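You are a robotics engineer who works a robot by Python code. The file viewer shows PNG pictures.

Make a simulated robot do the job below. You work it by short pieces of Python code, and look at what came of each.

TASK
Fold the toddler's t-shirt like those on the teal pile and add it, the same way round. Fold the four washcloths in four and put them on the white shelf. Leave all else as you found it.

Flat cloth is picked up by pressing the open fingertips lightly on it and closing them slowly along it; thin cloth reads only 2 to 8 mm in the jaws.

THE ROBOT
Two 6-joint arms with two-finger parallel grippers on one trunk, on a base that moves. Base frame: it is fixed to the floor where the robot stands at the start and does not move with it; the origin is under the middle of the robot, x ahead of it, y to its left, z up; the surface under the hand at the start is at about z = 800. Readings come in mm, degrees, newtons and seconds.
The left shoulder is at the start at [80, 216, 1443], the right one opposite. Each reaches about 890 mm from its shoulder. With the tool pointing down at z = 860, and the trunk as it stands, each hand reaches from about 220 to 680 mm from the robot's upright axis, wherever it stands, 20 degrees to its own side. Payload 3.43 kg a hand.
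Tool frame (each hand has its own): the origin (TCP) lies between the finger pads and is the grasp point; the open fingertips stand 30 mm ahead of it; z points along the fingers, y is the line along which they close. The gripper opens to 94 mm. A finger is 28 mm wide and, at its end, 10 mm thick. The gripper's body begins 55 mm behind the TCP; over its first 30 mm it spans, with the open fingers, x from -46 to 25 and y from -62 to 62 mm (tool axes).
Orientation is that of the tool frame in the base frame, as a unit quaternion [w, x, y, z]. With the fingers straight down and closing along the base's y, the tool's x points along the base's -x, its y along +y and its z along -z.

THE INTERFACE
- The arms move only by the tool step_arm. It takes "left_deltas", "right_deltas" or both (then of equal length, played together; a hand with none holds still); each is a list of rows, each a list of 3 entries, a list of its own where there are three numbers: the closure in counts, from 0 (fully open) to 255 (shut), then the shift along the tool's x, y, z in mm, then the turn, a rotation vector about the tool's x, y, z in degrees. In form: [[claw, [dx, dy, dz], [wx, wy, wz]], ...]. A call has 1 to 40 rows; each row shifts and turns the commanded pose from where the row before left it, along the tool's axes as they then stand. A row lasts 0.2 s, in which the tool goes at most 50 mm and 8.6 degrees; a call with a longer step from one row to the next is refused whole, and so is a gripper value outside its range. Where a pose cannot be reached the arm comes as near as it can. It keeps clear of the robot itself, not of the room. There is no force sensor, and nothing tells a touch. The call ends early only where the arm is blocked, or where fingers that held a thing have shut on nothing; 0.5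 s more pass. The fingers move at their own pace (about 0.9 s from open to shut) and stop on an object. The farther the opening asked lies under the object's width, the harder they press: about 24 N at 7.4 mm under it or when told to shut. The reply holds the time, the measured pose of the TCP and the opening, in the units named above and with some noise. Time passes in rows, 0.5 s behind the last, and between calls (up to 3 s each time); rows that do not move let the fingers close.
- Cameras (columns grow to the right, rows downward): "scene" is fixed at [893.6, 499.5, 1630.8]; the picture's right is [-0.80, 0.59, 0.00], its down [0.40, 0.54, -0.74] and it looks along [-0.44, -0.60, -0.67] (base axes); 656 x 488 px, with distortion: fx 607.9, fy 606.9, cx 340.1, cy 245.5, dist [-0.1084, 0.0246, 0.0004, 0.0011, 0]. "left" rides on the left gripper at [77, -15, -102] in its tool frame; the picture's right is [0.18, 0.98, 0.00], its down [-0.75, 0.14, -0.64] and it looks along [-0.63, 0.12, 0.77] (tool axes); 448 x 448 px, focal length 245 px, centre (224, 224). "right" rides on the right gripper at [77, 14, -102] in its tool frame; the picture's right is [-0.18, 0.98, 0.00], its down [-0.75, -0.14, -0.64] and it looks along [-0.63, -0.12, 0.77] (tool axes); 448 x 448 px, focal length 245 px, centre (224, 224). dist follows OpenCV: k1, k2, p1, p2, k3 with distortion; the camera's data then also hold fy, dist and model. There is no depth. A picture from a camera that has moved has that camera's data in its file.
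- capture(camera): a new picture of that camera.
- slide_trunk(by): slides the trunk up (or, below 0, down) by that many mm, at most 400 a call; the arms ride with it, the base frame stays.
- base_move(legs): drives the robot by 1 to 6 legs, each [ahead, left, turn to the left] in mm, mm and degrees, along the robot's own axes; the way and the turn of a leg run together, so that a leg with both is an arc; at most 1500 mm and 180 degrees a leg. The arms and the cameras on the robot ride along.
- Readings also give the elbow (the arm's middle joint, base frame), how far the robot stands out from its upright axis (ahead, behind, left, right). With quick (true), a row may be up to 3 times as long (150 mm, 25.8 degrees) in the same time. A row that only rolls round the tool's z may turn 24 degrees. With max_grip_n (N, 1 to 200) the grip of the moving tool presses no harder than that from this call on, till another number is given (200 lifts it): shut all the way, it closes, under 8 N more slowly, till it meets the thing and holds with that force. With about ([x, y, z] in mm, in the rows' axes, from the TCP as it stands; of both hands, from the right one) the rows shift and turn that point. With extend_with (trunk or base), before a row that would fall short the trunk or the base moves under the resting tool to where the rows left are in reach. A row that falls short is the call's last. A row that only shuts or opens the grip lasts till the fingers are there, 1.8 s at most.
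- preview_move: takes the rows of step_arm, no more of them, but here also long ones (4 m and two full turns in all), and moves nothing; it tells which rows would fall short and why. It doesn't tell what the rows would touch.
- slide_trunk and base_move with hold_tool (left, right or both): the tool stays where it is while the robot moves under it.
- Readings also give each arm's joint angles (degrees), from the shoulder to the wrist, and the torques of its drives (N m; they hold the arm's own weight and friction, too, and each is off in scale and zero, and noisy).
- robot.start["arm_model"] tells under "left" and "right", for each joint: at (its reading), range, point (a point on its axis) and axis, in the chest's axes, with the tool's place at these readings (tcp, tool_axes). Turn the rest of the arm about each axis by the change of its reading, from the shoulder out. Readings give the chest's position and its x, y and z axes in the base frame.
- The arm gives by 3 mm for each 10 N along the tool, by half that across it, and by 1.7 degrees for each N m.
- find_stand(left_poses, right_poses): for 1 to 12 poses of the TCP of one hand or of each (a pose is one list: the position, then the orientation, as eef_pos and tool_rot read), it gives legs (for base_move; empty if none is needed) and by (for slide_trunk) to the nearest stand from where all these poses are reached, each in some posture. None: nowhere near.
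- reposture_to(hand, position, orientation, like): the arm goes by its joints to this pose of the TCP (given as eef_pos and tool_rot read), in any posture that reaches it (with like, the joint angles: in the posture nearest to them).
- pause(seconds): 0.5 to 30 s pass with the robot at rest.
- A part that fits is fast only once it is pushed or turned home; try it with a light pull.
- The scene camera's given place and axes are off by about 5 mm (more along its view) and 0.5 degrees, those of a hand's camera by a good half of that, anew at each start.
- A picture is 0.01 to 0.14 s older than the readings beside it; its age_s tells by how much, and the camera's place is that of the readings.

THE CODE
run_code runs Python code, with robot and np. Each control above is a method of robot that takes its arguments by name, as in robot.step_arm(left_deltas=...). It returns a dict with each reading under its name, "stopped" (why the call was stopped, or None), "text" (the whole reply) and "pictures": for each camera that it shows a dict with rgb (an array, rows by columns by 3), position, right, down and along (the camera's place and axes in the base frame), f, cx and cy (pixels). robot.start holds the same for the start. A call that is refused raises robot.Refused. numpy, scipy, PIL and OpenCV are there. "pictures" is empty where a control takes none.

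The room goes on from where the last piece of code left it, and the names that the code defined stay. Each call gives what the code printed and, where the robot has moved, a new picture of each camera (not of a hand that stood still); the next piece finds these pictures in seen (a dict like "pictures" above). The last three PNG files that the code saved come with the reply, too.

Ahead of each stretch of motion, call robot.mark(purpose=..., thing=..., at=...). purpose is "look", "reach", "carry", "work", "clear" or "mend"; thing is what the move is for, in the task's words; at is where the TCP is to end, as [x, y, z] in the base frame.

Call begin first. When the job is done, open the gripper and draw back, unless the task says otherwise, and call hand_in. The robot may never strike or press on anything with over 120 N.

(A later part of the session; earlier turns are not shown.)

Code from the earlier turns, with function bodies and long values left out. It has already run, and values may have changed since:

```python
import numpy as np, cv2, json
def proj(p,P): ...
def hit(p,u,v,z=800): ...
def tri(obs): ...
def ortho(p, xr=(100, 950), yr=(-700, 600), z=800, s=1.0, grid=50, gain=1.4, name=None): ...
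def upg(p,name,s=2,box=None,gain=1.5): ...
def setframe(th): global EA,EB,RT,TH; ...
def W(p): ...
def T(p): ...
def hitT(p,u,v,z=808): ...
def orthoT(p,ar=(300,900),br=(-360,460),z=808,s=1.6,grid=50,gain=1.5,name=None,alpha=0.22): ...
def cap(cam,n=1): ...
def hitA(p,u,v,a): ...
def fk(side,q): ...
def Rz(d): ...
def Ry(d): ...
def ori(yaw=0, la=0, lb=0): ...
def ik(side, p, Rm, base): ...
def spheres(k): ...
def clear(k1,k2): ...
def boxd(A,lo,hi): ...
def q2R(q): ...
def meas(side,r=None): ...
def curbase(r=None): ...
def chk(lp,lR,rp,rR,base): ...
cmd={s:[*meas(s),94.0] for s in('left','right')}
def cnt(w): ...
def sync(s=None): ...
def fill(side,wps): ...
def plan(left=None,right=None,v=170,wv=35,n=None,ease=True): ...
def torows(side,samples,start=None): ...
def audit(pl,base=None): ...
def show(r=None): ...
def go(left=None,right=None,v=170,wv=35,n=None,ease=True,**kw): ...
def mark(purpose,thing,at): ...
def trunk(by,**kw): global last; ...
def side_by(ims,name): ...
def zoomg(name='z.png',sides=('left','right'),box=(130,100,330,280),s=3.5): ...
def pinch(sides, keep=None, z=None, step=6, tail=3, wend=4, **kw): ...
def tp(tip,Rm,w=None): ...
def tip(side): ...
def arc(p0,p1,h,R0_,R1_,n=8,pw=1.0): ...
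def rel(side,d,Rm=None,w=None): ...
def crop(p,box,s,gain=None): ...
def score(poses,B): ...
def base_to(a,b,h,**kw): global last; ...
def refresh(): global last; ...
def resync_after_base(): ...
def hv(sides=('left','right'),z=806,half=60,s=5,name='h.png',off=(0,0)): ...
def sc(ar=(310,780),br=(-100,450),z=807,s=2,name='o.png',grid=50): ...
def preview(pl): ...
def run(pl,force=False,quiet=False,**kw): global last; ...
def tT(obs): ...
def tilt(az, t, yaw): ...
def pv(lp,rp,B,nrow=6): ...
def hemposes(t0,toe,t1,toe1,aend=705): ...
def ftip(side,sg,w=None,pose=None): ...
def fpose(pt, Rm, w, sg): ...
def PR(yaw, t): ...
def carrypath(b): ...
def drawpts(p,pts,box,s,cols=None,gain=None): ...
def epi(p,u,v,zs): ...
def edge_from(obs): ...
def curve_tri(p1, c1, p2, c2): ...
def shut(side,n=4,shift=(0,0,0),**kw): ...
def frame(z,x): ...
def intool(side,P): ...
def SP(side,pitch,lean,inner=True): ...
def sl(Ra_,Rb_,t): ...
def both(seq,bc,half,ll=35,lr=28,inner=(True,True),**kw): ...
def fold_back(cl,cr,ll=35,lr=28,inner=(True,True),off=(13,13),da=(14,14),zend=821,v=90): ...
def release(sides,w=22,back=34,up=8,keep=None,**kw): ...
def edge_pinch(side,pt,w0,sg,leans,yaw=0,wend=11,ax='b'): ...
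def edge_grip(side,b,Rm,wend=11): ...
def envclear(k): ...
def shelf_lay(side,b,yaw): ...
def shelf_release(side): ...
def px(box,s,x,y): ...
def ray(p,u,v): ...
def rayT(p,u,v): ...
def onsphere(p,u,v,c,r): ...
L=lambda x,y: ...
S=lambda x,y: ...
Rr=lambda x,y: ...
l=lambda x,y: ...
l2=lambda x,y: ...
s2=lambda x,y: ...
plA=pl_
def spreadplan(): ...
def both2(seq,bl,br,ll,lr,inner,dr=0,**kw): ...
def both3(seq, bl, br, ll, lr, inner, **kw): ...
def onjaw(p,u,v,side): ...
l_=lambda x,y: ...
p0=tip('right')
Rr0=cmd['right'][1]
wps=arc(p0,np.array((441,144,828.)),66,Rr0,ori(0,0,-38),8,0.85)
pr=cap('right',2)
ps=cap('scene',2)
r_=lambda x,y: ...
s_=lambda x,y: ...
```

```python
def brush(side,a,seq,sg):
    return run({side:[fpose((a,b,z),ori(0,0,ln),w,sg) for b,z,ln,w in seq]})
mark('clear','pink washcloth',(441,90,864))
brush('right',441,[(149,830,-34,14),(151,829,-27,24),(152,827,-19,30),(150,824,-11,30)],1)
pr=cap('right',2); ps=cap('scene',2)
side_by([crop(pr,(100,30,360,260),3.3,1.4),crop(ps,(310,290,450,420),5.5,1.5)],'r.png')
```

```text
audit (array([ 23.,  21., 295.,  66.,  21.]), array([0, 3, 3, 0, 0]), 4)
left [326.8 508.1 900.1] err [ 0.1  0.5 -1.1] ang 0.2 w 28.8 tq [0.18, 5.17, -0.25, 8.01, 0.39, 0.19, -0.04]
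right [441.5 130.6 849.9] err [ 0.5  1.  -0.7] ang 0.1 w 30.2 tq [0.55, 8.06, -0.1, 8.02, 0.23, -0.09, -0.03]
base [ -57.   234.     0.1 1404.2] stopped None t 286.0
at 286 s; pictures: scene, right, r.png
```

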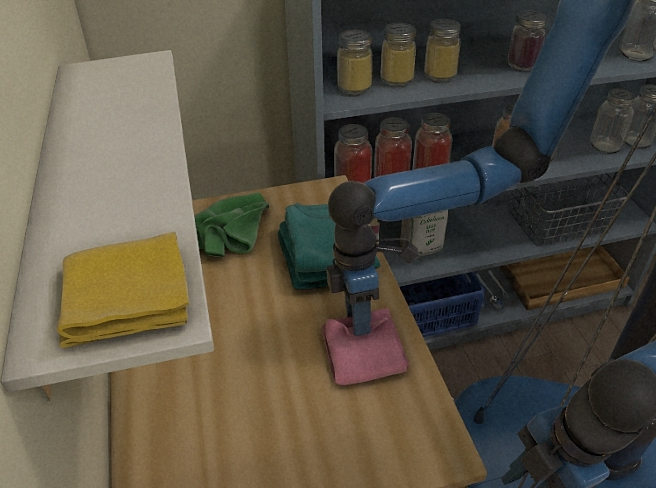

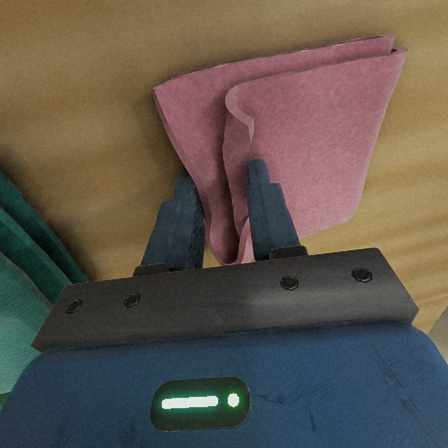

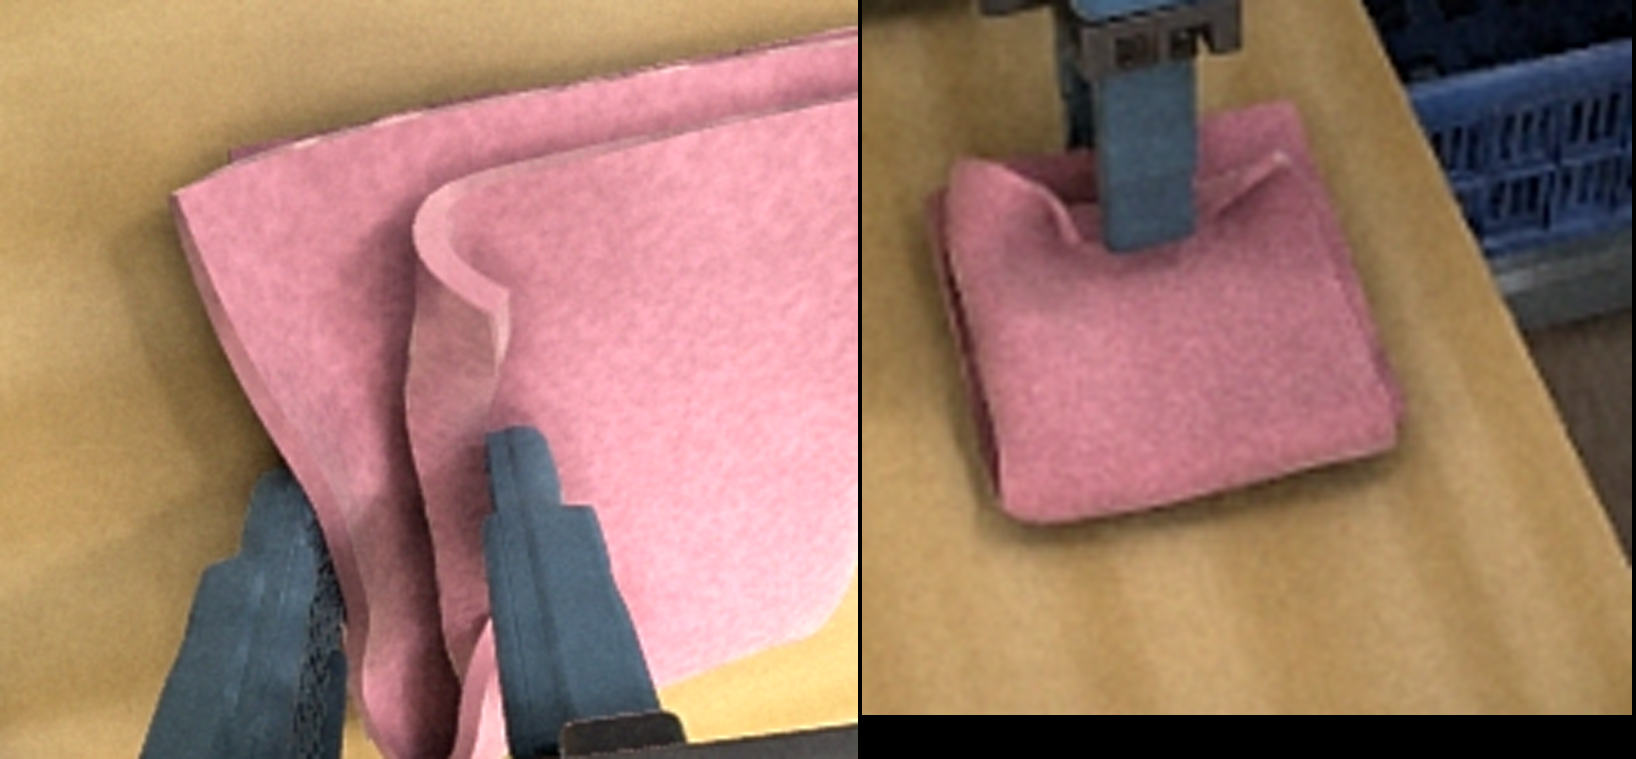

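```python
mark('work','pink washcloth',(441,85,866))
brush('right',441,[(142,822.5,-4,30),(130,822,1,30),(118,822,5,30),(107,825,7,30),(100,838,7,30)],1)
pr=cap('right',2); ps=cap('scene',2)
side_by([crop(pr,(180,20,448,270),3.2,1.4),crop(ps,(310,290,450,420),5.5,1.5)],'r.png')
```

```text
audit (array([ 23.,  14., 290.,  66.,  55.]), array([0, 4, 0, 0, 4]), 5)
left [326.6 507.8 900.3] err [-0.1  0.2 -0.9] ang 0.2 w 28.8 tq [-0.43, 4.92, -0.23, 8.07, 0.29, 0.1, -0.01]
right [440.7  88.4 869. ] err [-0.3 -0.4 -0.6] ang 0.3 w 30.2 tq [-0.09, 8.7, -0.06, 7.49, -0.13, -0.04, 0.04]
base [ -57.2  233.4    0.1 1404.2] stopped None t 287.4
at 287 s; pictures: scene, right, r.png
```

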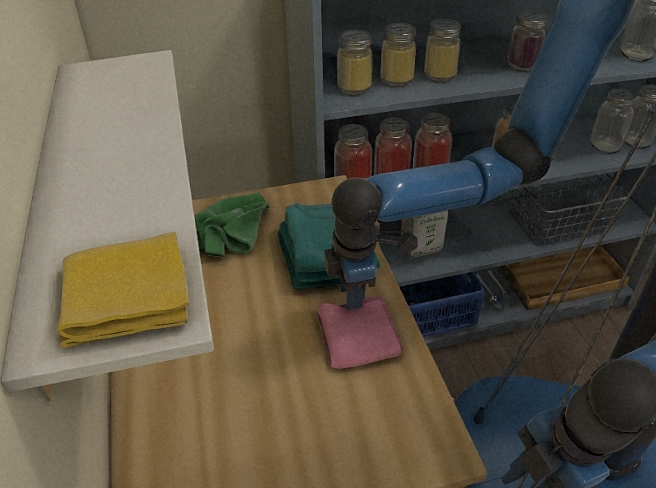

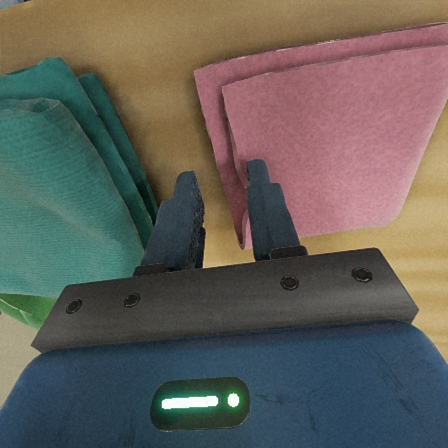

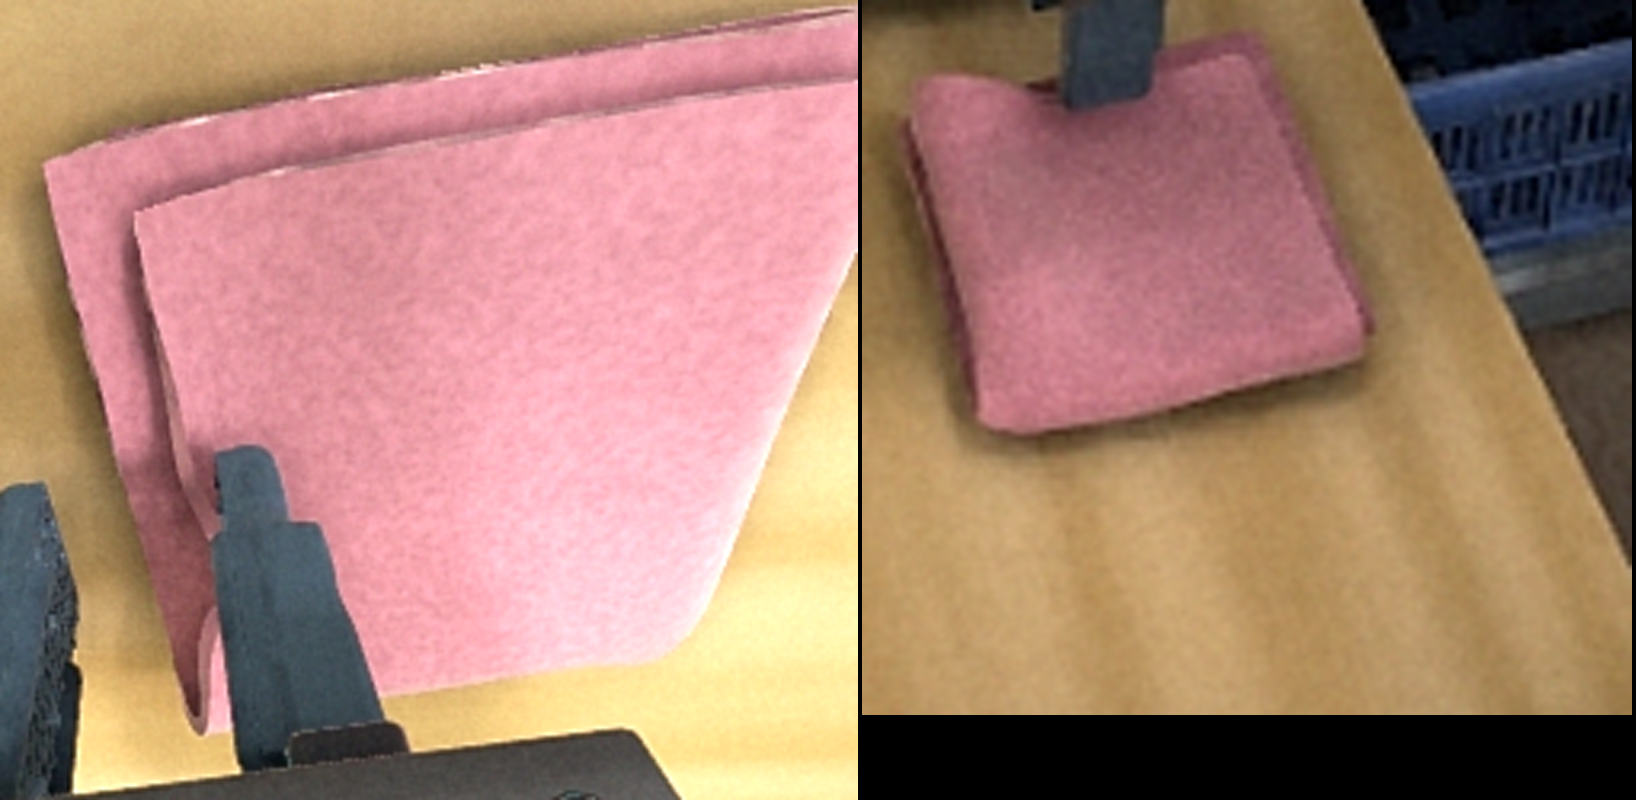

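```python
Rr0=cmd['right'][1]
RE0=ori(-90,-20,0)
print(np.round(RE0,2).T)
sg=1 if RE0[2,1]>0 else -1   # upper finger
print(sg)
pre=fpose((416,146,845),RE0,92,sg)
pl=plan(right=[tp((438,76,858),ori(-8,-2,6),32),tp((415,110,872),ori(-50,-12,3),60),pre],v=150,wv=42)
mark('reach','pink washcloth',fpose((414,146,811),RE0,92,sg)[0])
run(pl)
pr=cap('right',2); ps=cap('scene',2)
side_by([crop(pr,(100,0,448,270),2.6,1.4),crop(ps,(310,280,450,420),5,1.5)],'r.png')
```

```text
[[-0.    1.   -0.  ]
 [ 0.94  0.    0.34]
 [ 0.34  0.   -0.94]]
1
audit (array([ 23.,  12., 199.,  66.,  49.]), array([ 0,  1, 12,  0,  1]), 13)
left [326.7 507.9 900.3] err [-0.   0.3 -0.9] ang 0.2 w 28.8 tq [0.46, 4.89, -0.58, 8.24, 0.34, 0.2, 0.01]
right [363.  146.6 857. ] err [ 0.5  0.6 -0.5] ang 0.1 w 90.3 tq [0.11, 4.01, -0.16, 8.18, -0.05, 0.6, -0.05]
base [ -57.2  233.6    0.1 1404.2] stopped None t 290.5
at 290 s; pictures: scene, right, r.png
```

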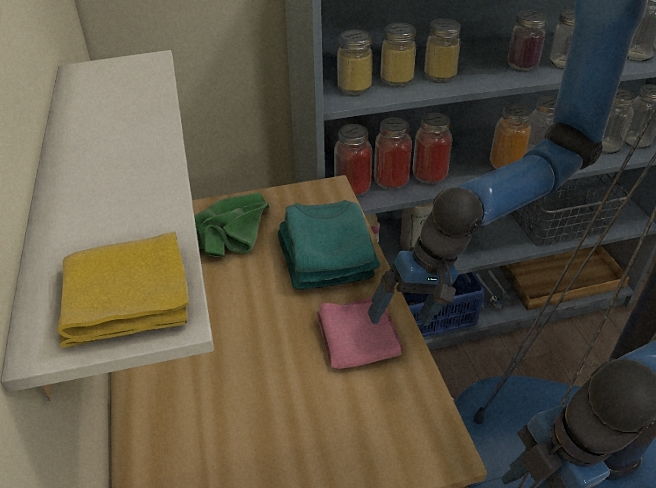

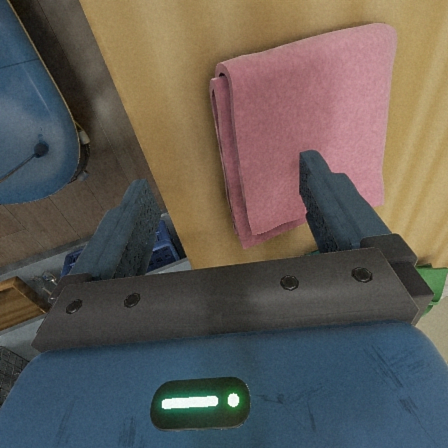

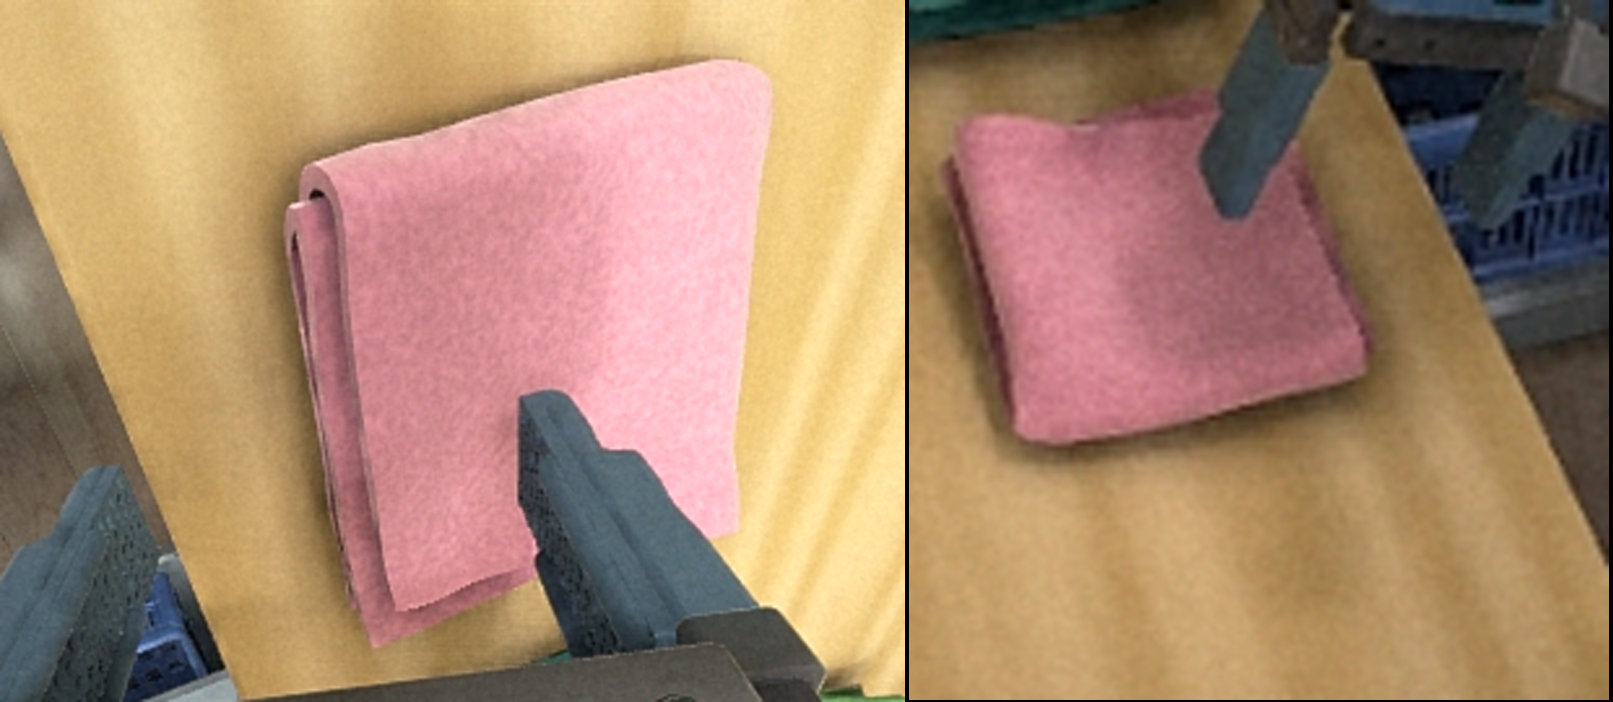

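```python
r_=lambda x,y:(100+x/2.6,y/2.6)
for nm,xy,z in [('top',(345,250),818),('top',(395,608),817),('inner',(290,230),807),('inner',(372,645),810),('spine',(500,108),812),('spine',(720,60),820),('far',(738,530),825),('end',(525,578),808),('table',(20,175),800.4),('table',(238,695),800.4)]:
    print(nm,np.round(hitT(pr,*r_(*xy),z),1))
```

```text
top [392.  190.8 818. ]
top [391.1  86.3 817. ]
inner [384.1 195.2 807. ]
inner [383.3  67.2 810. ]
spine [433.2 207.3 812. ]
spine [482.2 206.  820. ]
far [519.9  67.1 825. ]
end [444.4  67.5 808. ]
table [334.8 216.2 800.4]
table [334.9  59.1 800.4]
at 290 s; pictures: none, as the robot has not moved
```

```python
bC=139
RE=ori(-90,-42,0)
go(right=[fpose((414,bC,825),ori(-90,-21,0),92,1),fpose((414,bC,811),ori(-90,-22,0),92,1)],v=60)
mark('carry','pink washcloth',fpose((338,bC,811),RE,76,1)[0])
go(right=[fpose((395,bC,811),ori(-90,-29,0),88,1),fpose((370,bC,811),ori(-90,-37,0),81,1),fpose((338,bC,811),RE,76,1)],v=70,wv=25)
pr=cap('right',2); ps=cap('scene',2)
side_by([crop(pr,(100,0,448,270),2.6,1.4),crop(ps,(330,260,480,400),5,1.5)],'r.png')
```

```text
audit (array([ 23.,  36., 201.,  66.,  49.]), array([0, 0, 0, 0, 4]), 5)
left [326.3 507.8 900.4] err [-0.4  0.2 -0.8] ang 0.2 w 28.8 tq [-1.17, 6.1, -0.35, 8.12, 0.27, 0.23, -0.02]
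right [360.8 139.9 822.7] err [0.7 0.9 1.1] ang 0.6 w 90.4 tq [-0.37, 2.82, -0.15, 6.96, -0.05, 0.35, 0.03]
base [ -58.   233.7    0.1 1404.3] stopped None t 291.9
audit (array([ 23.,  23., 212.,  66.,  49.]), array([0, 6, 0, 0, 0]), 7)
left [327.3 507.7 900.3] err [ 0.6  0.2 -0.9] ang 0.2 w 28.8 tq [0.12, 5.11, 0.02, 8.58, 0.34, 0.03, -0.01]
right [290.5 139.5 808.9] err [0.8 0.5 1. ] ang 0.6 w 76.9 tq [-0.47, -0.64, -0.14, 6.19, -0.09, 0.22, 0.05]
base [ -57.3  233.7    0.1 1404.2] stopped None t 293.8
at 294 s; pictures: scene, right, r.png
```

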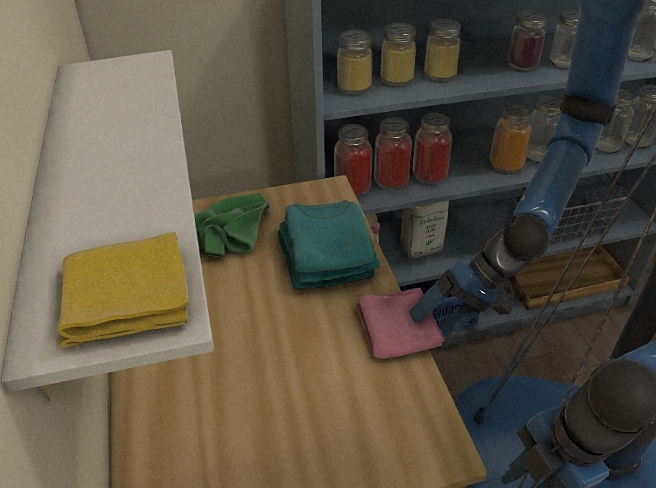

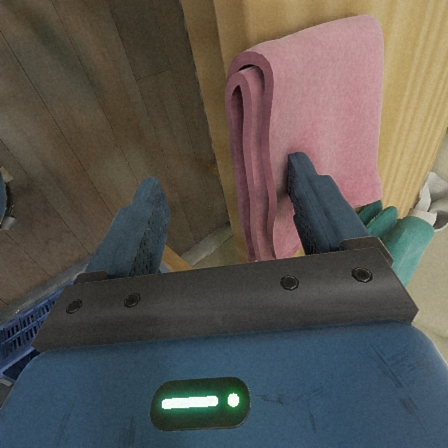

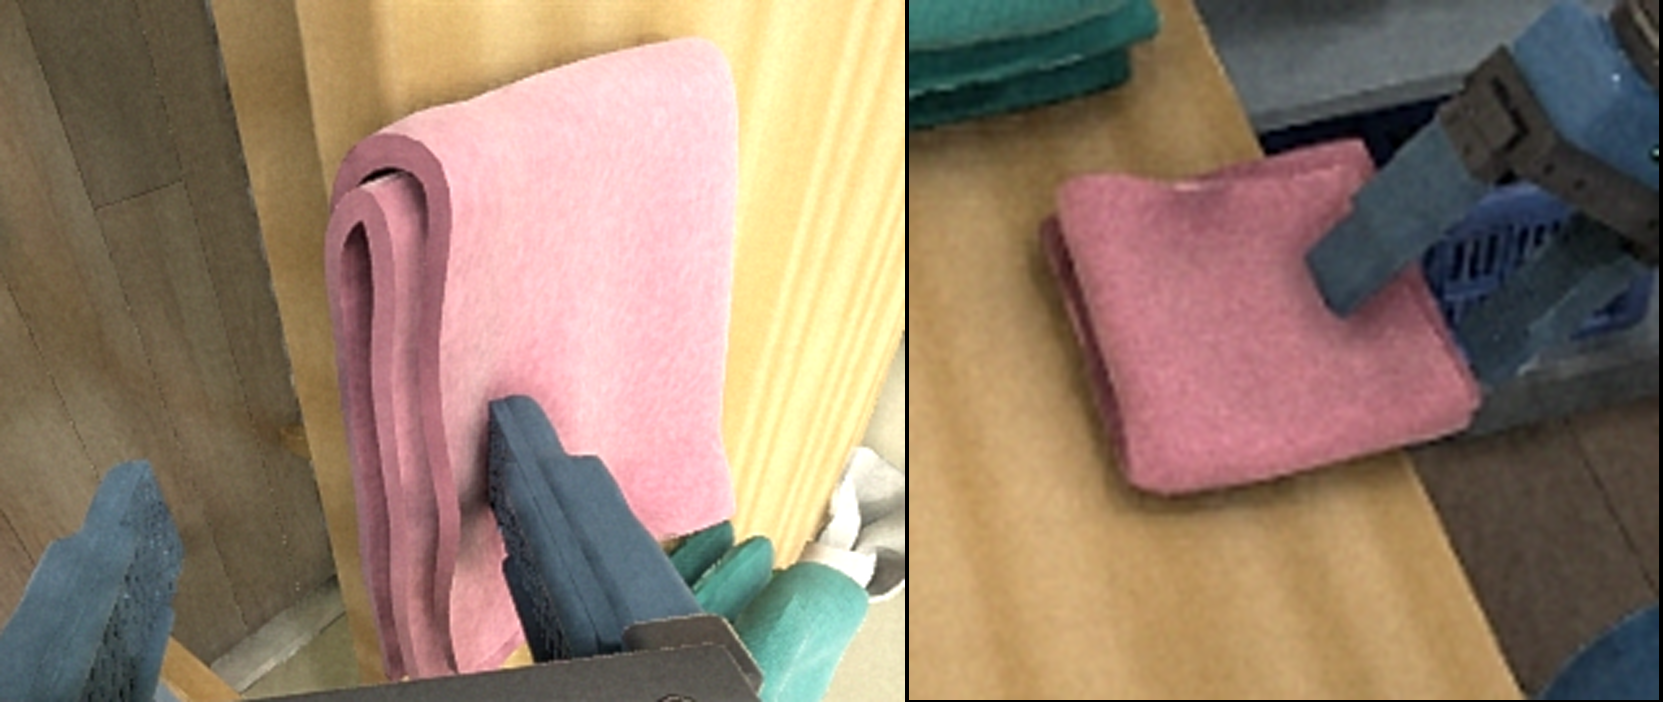

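```python
mark('reach','pink washcloth',fpose((330,bC,804),RE,11,-1)[0])
edge_grip('right',bC,RE)
pr=cap('right',2); ps=cap('scene',2)
side_by([crop(pr,(100,0,448,270),2.6,1.4),crop(ps,(330,260,480,400),5,1.5)],'r.png')
ONSHELF=True
B=curbase()
for tt,t in [((352,bC,860),44),((420,140,1000),50),((520,145,1200),56),((610,150,1322),60),((740,152,1316),60),((824,152,1300),60),((816,152,1281),60),((712,152,1191),69),((630,152,1200),69)]:
    Rm=ori(-90,-t,0); print(tt,chk(cmd['left'][0],cmd['left'][1],tp(tt,Rm)[0],Rm,B)[::2])
```

```text
audit (array([ 23.,  26., 221.,  66.,  67.]), array([0, 0, 4, 0, 3]), 10)
left [327.2 507.8 900.2] err [ 0.4  0.2 -1. ] ang 0.2 w 28.8 tq [0.09, 5.37, -0.15, 8.72, 0.29, 0.13, 0.02]
right [314.9 140.2 832.1] err [0.9 1.2 2.1] ang 0.5 w 10.8 tq [-0.2, -0.83, -0.3, 5.19, 0.22, -0.37, 0.0]
base [ -57.4  233.8    0.1 1404.2] stopped None t 296.6
(352, 139, 860) (array([ 23.,  32., 214.,  66., 101.]), array([-36., -24.,   0., 115., -29., -57., 134.]))
(420, 140, 1000) (array([ 23.,  17., 220.,  66., 178.]), array([-29., -14.,   0., 130., -23., -72., 117.]))
(520, 145, 1200) (array([ 23.,  13., 307.,  66., 213.]), array([-23.,  17.,   0., 134., -19., -97., 101.]))
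(610, 150, 1322) (array([ 23.,  14., 313.,  66., 207.]), array([ -19.,   41.,    0.,  120.,  -17., -101.,   96.]))
(740, 152, 1316) (array([ 23.,  32., 322.,  66., 122.]), array([-14.,  51.,   0.,  91., -13., -83.,  99.]))
(824, 152, 1300) (array([ 23.,  35., 325.,  66.,  38.]), array([-12.,  61.,   0.,  66., -12., -67., 101.]))
(816, 152, 1281) (array([ 23.,  39., 324.,  66.,  46.]), array([-13.,  58.,   0.,  68., -12., -67., 101.]))
(712, 152, 1191) (array([ 23.,  49., 320.,  66.,  40.]), array([-16.,  30.,   0.,  98., -17., -61., 104.]))
(630, 152, 1200) (array([ 23.,  32., 314.,  66., 121.]), array([-19.,  21.,   0., 115., -19., -70., 104.]))
at 297 s; pictures: scene, right, r.png
```

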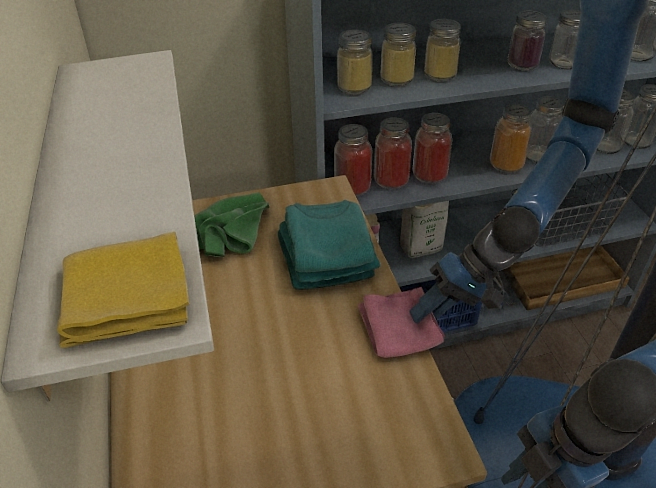

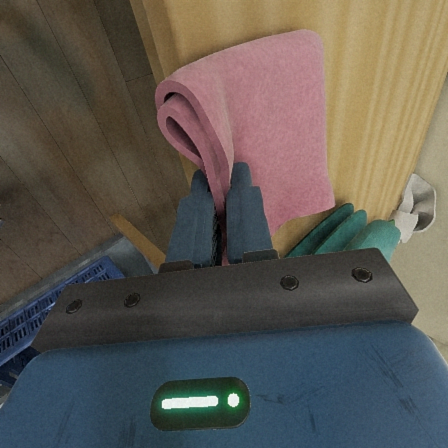

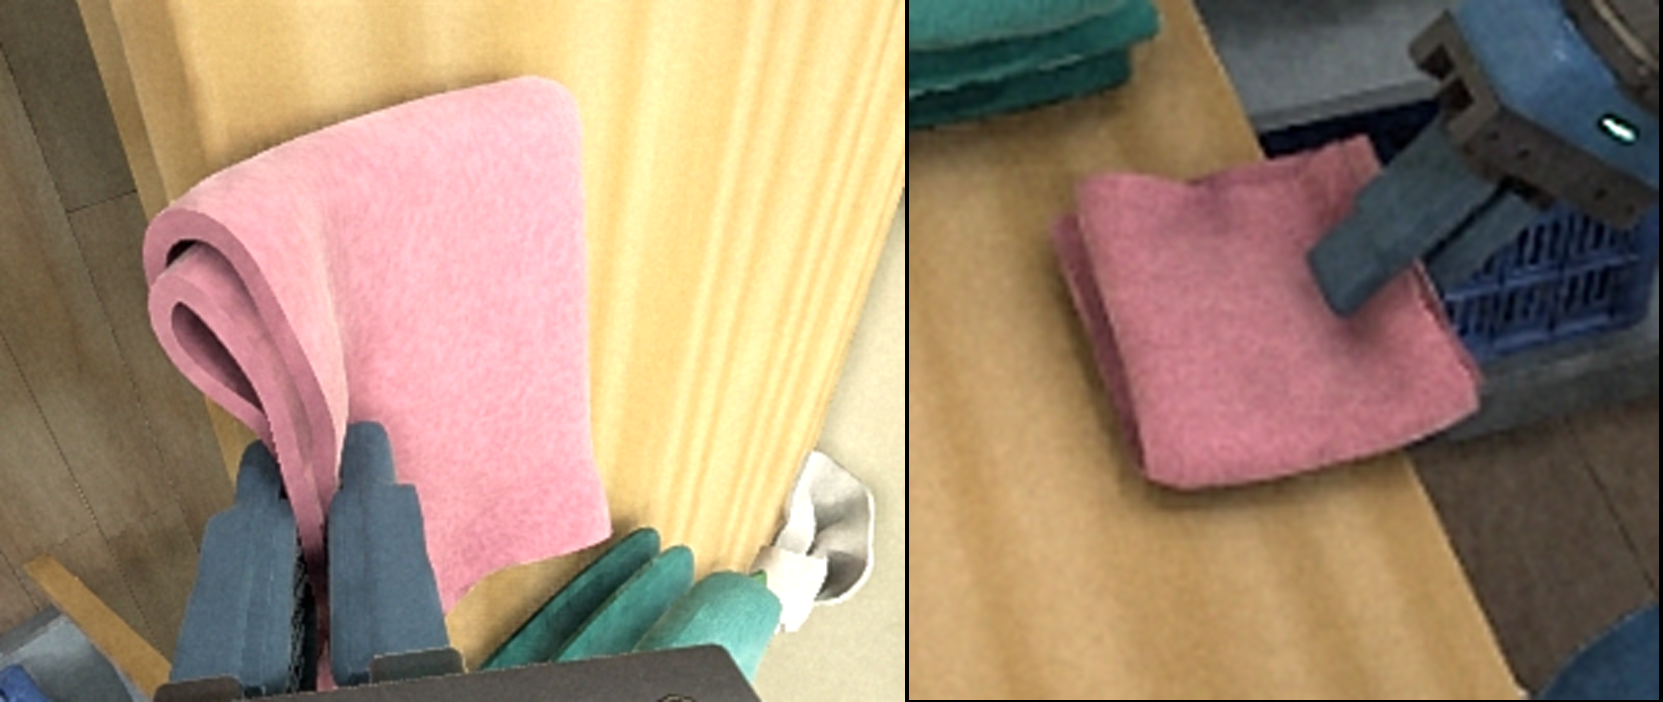

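```python
bS=152
mark('carry','pink washcloth',tp((712,bS,1191),ori(-90,-69,0))[0])
wps=[tp(tt,ori(-90,-t,0),0) for tt,t in [((352,bC,860),44),((420,142,1000),50),((520,147,1200),56),((610,bS,1322),60)]]
go(right=wps,v=190)
pr=cap('right',2); ps=cap('scene',2)
side_by([crop(pr,(50,0,398,270),2.6,1.4),crop(ps,(140,50,330,230),4,1.5)],'r.png')
```

```text
audit (array([ 23.,  11., 210.,  66.,  83.]), array([0, 9, 3, 0, 0]), 17)
left [327.4 507.7 900.2] err [ 0.7  0.1 -1. ] ang 0.2 w 28.8 tq [0.09, 6.08, -0.43, 7.78, 0.38, 0.13, 0.0]
right [ 584.   151.8 1337. ] err [-0.1 -0.2  0. ] ang 0.2 w 10.4 tq [0.67, 12.09, -0.13, 4.8, -0.04, 1.77, 0.02]
base [ -56.9  233.7    0.1 1404.2] stopped None t 300.4
at 301 s; pictures: scene, right, r.png
```

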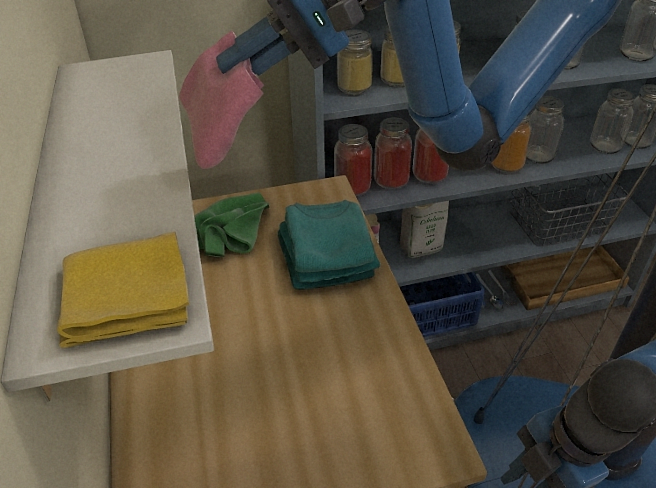

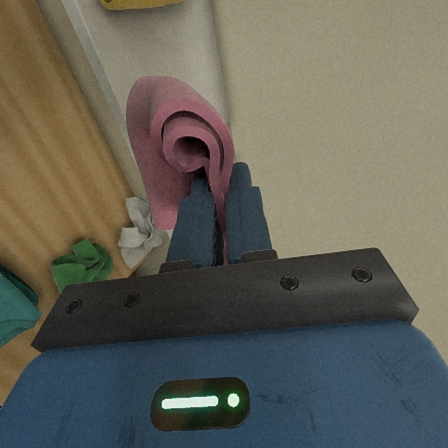

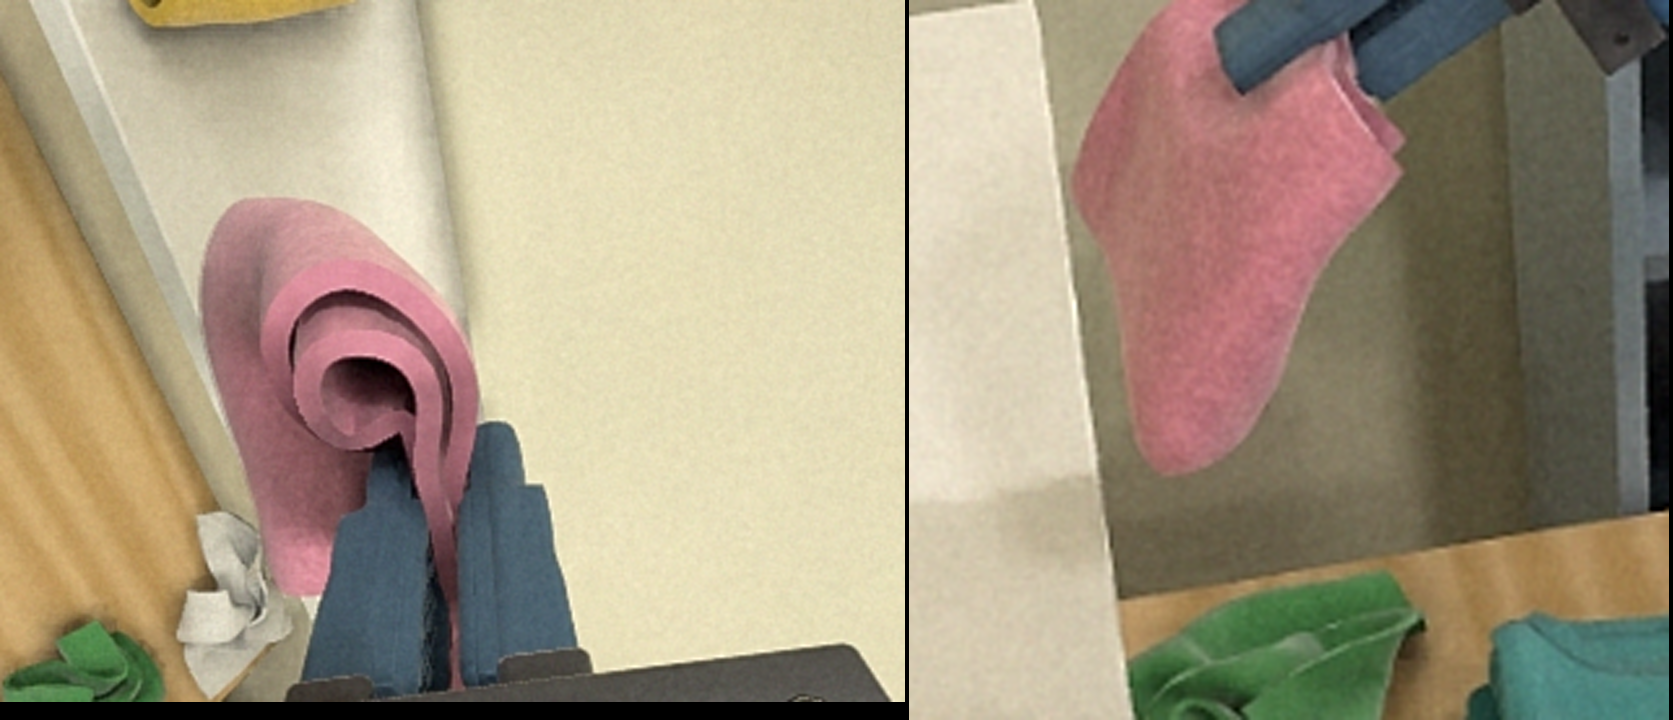

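```python
s_=lambda x,y:(140+(x-909)/4,50+y/4); r_=lambda x,y:(50+x/2.6,y/2.6)
print(tT([(ps,*s_(1165,465)),(pr,*r_(240,205))]))
print(tT([(ps,*s_(1078,185)),(pr,*r_(300,592))]))
print(tT([(ps,*s_(1402,172)),(pr,*r_(310,270))]))
print(tip('right'))
pl=shelf_lay('right',bS,-90)
print([tuple(np.round(r[0]+30*r[1][:,2]).astype(int)) for r in pl['right']])
```

```text
(array([ 650.1,  205.7, 1243.3]), [[1.0, 0.9], [2.1, 0.5]])
(array([ 648.3,   57.4, 1234.8]), [[14.7, 14.6], [24.1, 0.8]])
(array([ 578. ,  208.4, 1327.8]), [[-0.8, -0.9], [-3.4, -0.8]])
[ 610.  152. 1322.]
[(np.int64(618), np.int64(152), np.int64(1322)), (np.int64(636), np.int64(153), np.int64(1322)), (np.int64(662), np.int64(153), np.int64(1321)), (np.int64(687), np.int64(154), np.int64(1320)), (np.int64(712), np.int64(154), np.int64(1318)), (np.int64(736), np.int64(154), np.int64(1316)), (np.int64(765), np.int64(154), np.int64(1314)), (np.int64(797), np.int64(153), np.int64(1310)), (np.int64(820), np.int64(152), np.int64(1305)), (np.int64(821), np.int64(152), np.int64(1291)), (np.int64(806), np.int64(152), np.int64(1270)), (np.int64(787), np.int64(152), np.int64(1255)), (np.int64(768), np.int64(152), np.int64(1238)), (np.int64(750), np.int64(152), np.int64(1222)), (np.int64(732), np.int64(152), np.int64(1206)), (np.int64(719), np.int64(152), np.int64(1195)), (np.int64(712), np.int64(152), np.int64(1191))]
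at 301 s; pictures: none, as the robot has not moved
```

```python
run(pl)
pr=cap('right',2); ps=cap('scene',2)
side_by([crop(pr,(100,0,448,270),2.6,1.3),crop(ps,(40,110,240,280),4,1.3)],'r.png')
```

```text
audit (array([ 23.,  15., 313.,  66.,  31.]), array([ 0,  0,  0,  0, 14]), 17)
left [327.5 507.7 900.2] err [ 0.8  0.1 -1. ] ang 0.2 w 28.8 tq [-0.24, 4.51, -0.4, 8.17, 0.26, 0.04, 0.03]
right [ 684.1  152.  1201.6] err [ 0.1 -0.  -0.2] ang 0.2 w 10.2 tq [0.14, 12.6, -0.11, 8.08, -0.23, 1.79, 0.04]
base [ -56.9  233.7    0.1 1404.2] stopped None t 305.9
at 306 s; pictures: scene, right, r.png
```

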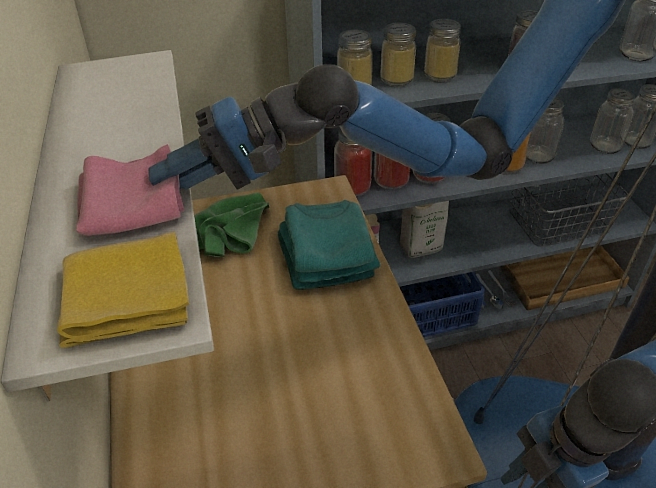

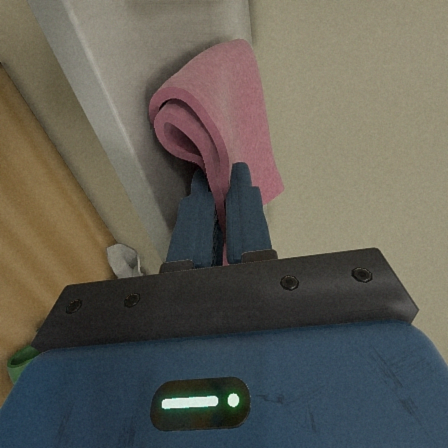

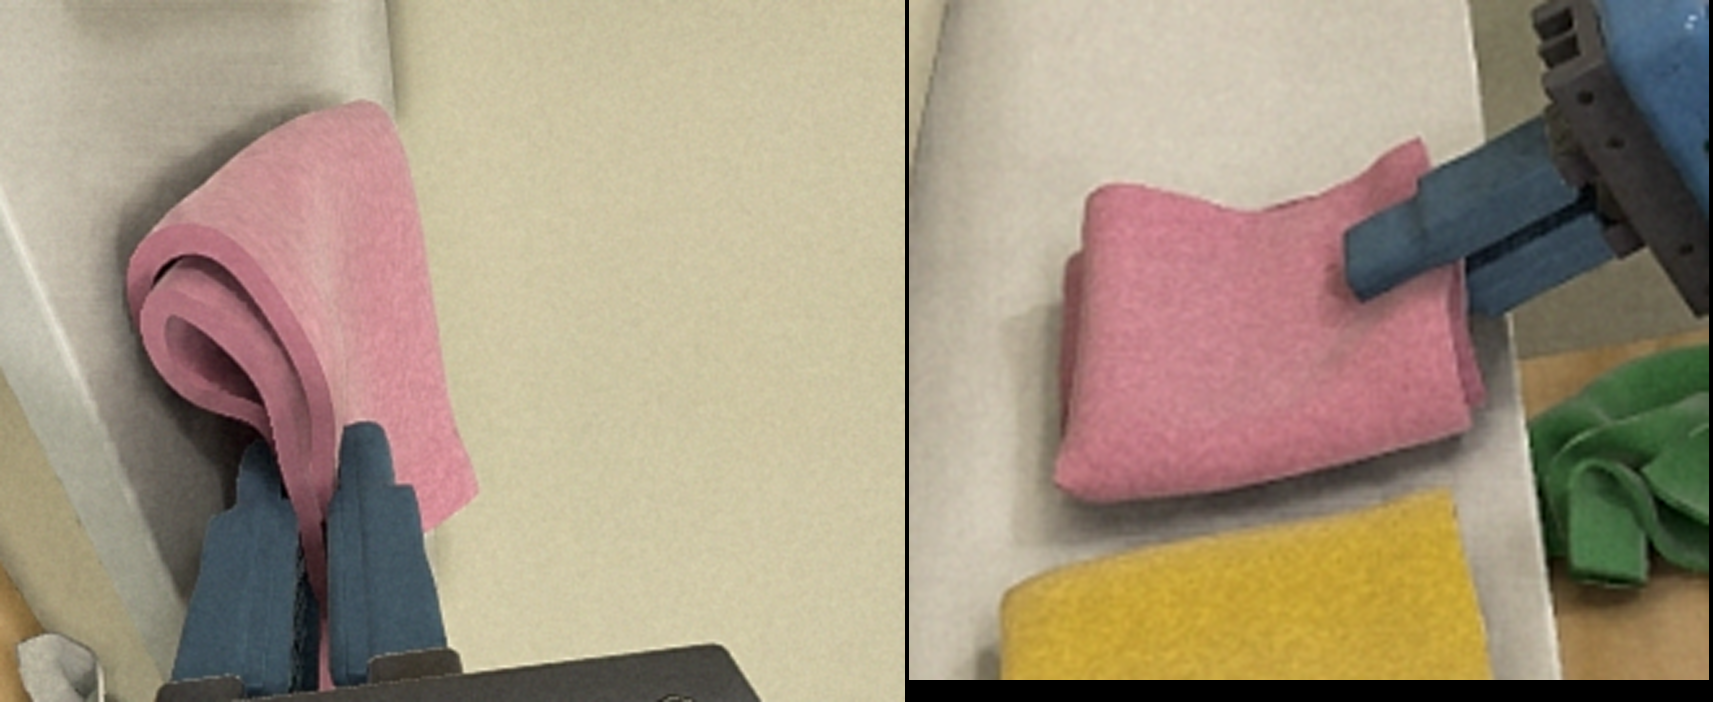

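```python
mark('clear','pink washcloth',cmd['right'][0]+np.array([-84,0,20]))
shelf_release('right')
pr=cap('right',2); ps=cap('scene',2)
side_by([crop(pr,(100,0,448,270),2.6,1.3),crop(ps,(40,110,240,280),4,1.3)],'r.png')
```

```text
audit (array([ 23.,  31., 314.,  66.,  31.]), array([0, 9, 9, 0, 2]), 10)
left [327.2 507.7 900.4] err [ 0.5  0.1 -0.8] ang 0.2 w 28.8 tq [0.07, 5.29, -0.26, 8.28, 0.35, 0.17, 0.06]
right [ 604.3  152.4 1221.7] err [-0.4  0.4 -0.2] ang 0.3 w 36.3 tq [-0.24, 9.85, -0.07, 7.47, -0.24, 1.35, 0.06]
base [ -57.5  233.7    0.1 1404.2] stopped None t 308.5
at 309 s; pictures: scene, right, r.png
```

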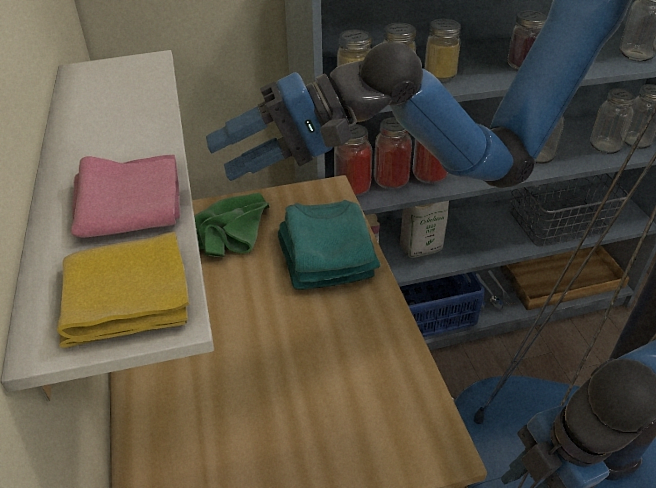

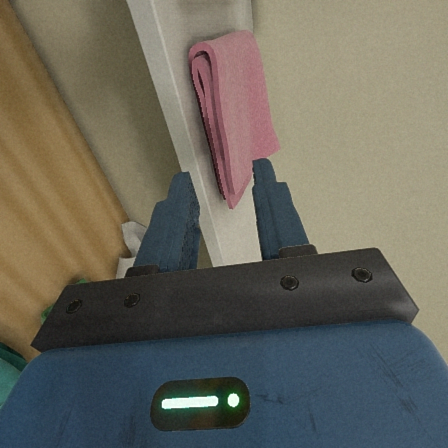

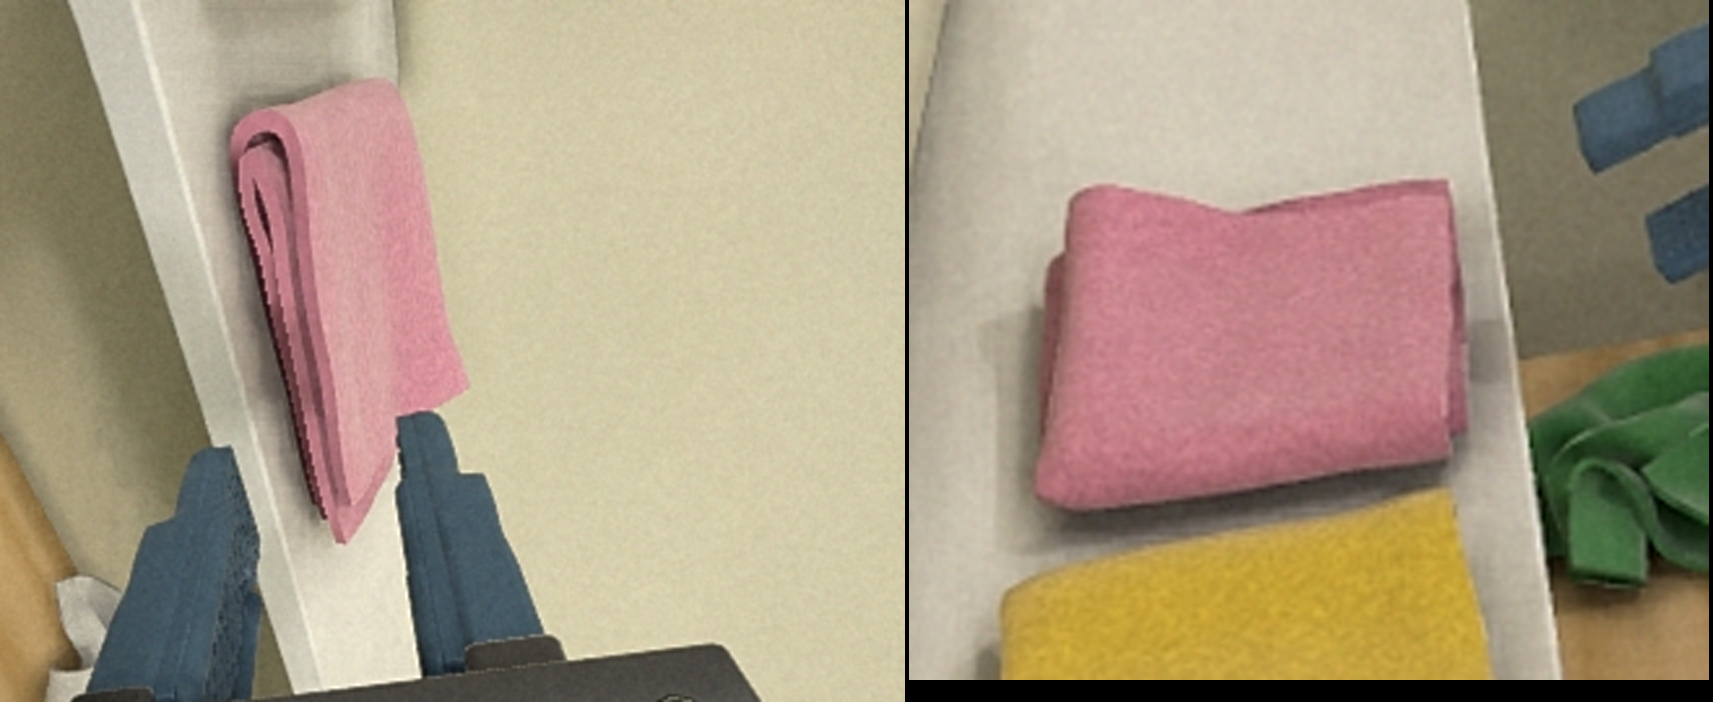

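```python
ONSHELF=False
ps=cap('scene',10)
side_by([crop(ps,(185,180,285,270),11,1.9)],'s.png')
# earlier close views by the left camera
side_by([crop(plA,(120,85,220,170),9,1.9)],'l.png')
print(T(plA['position']))
```

```text
[ 594.51288266  301.40400188 1121.9       ]
at 309 s; pictures: s.png, l.png
```

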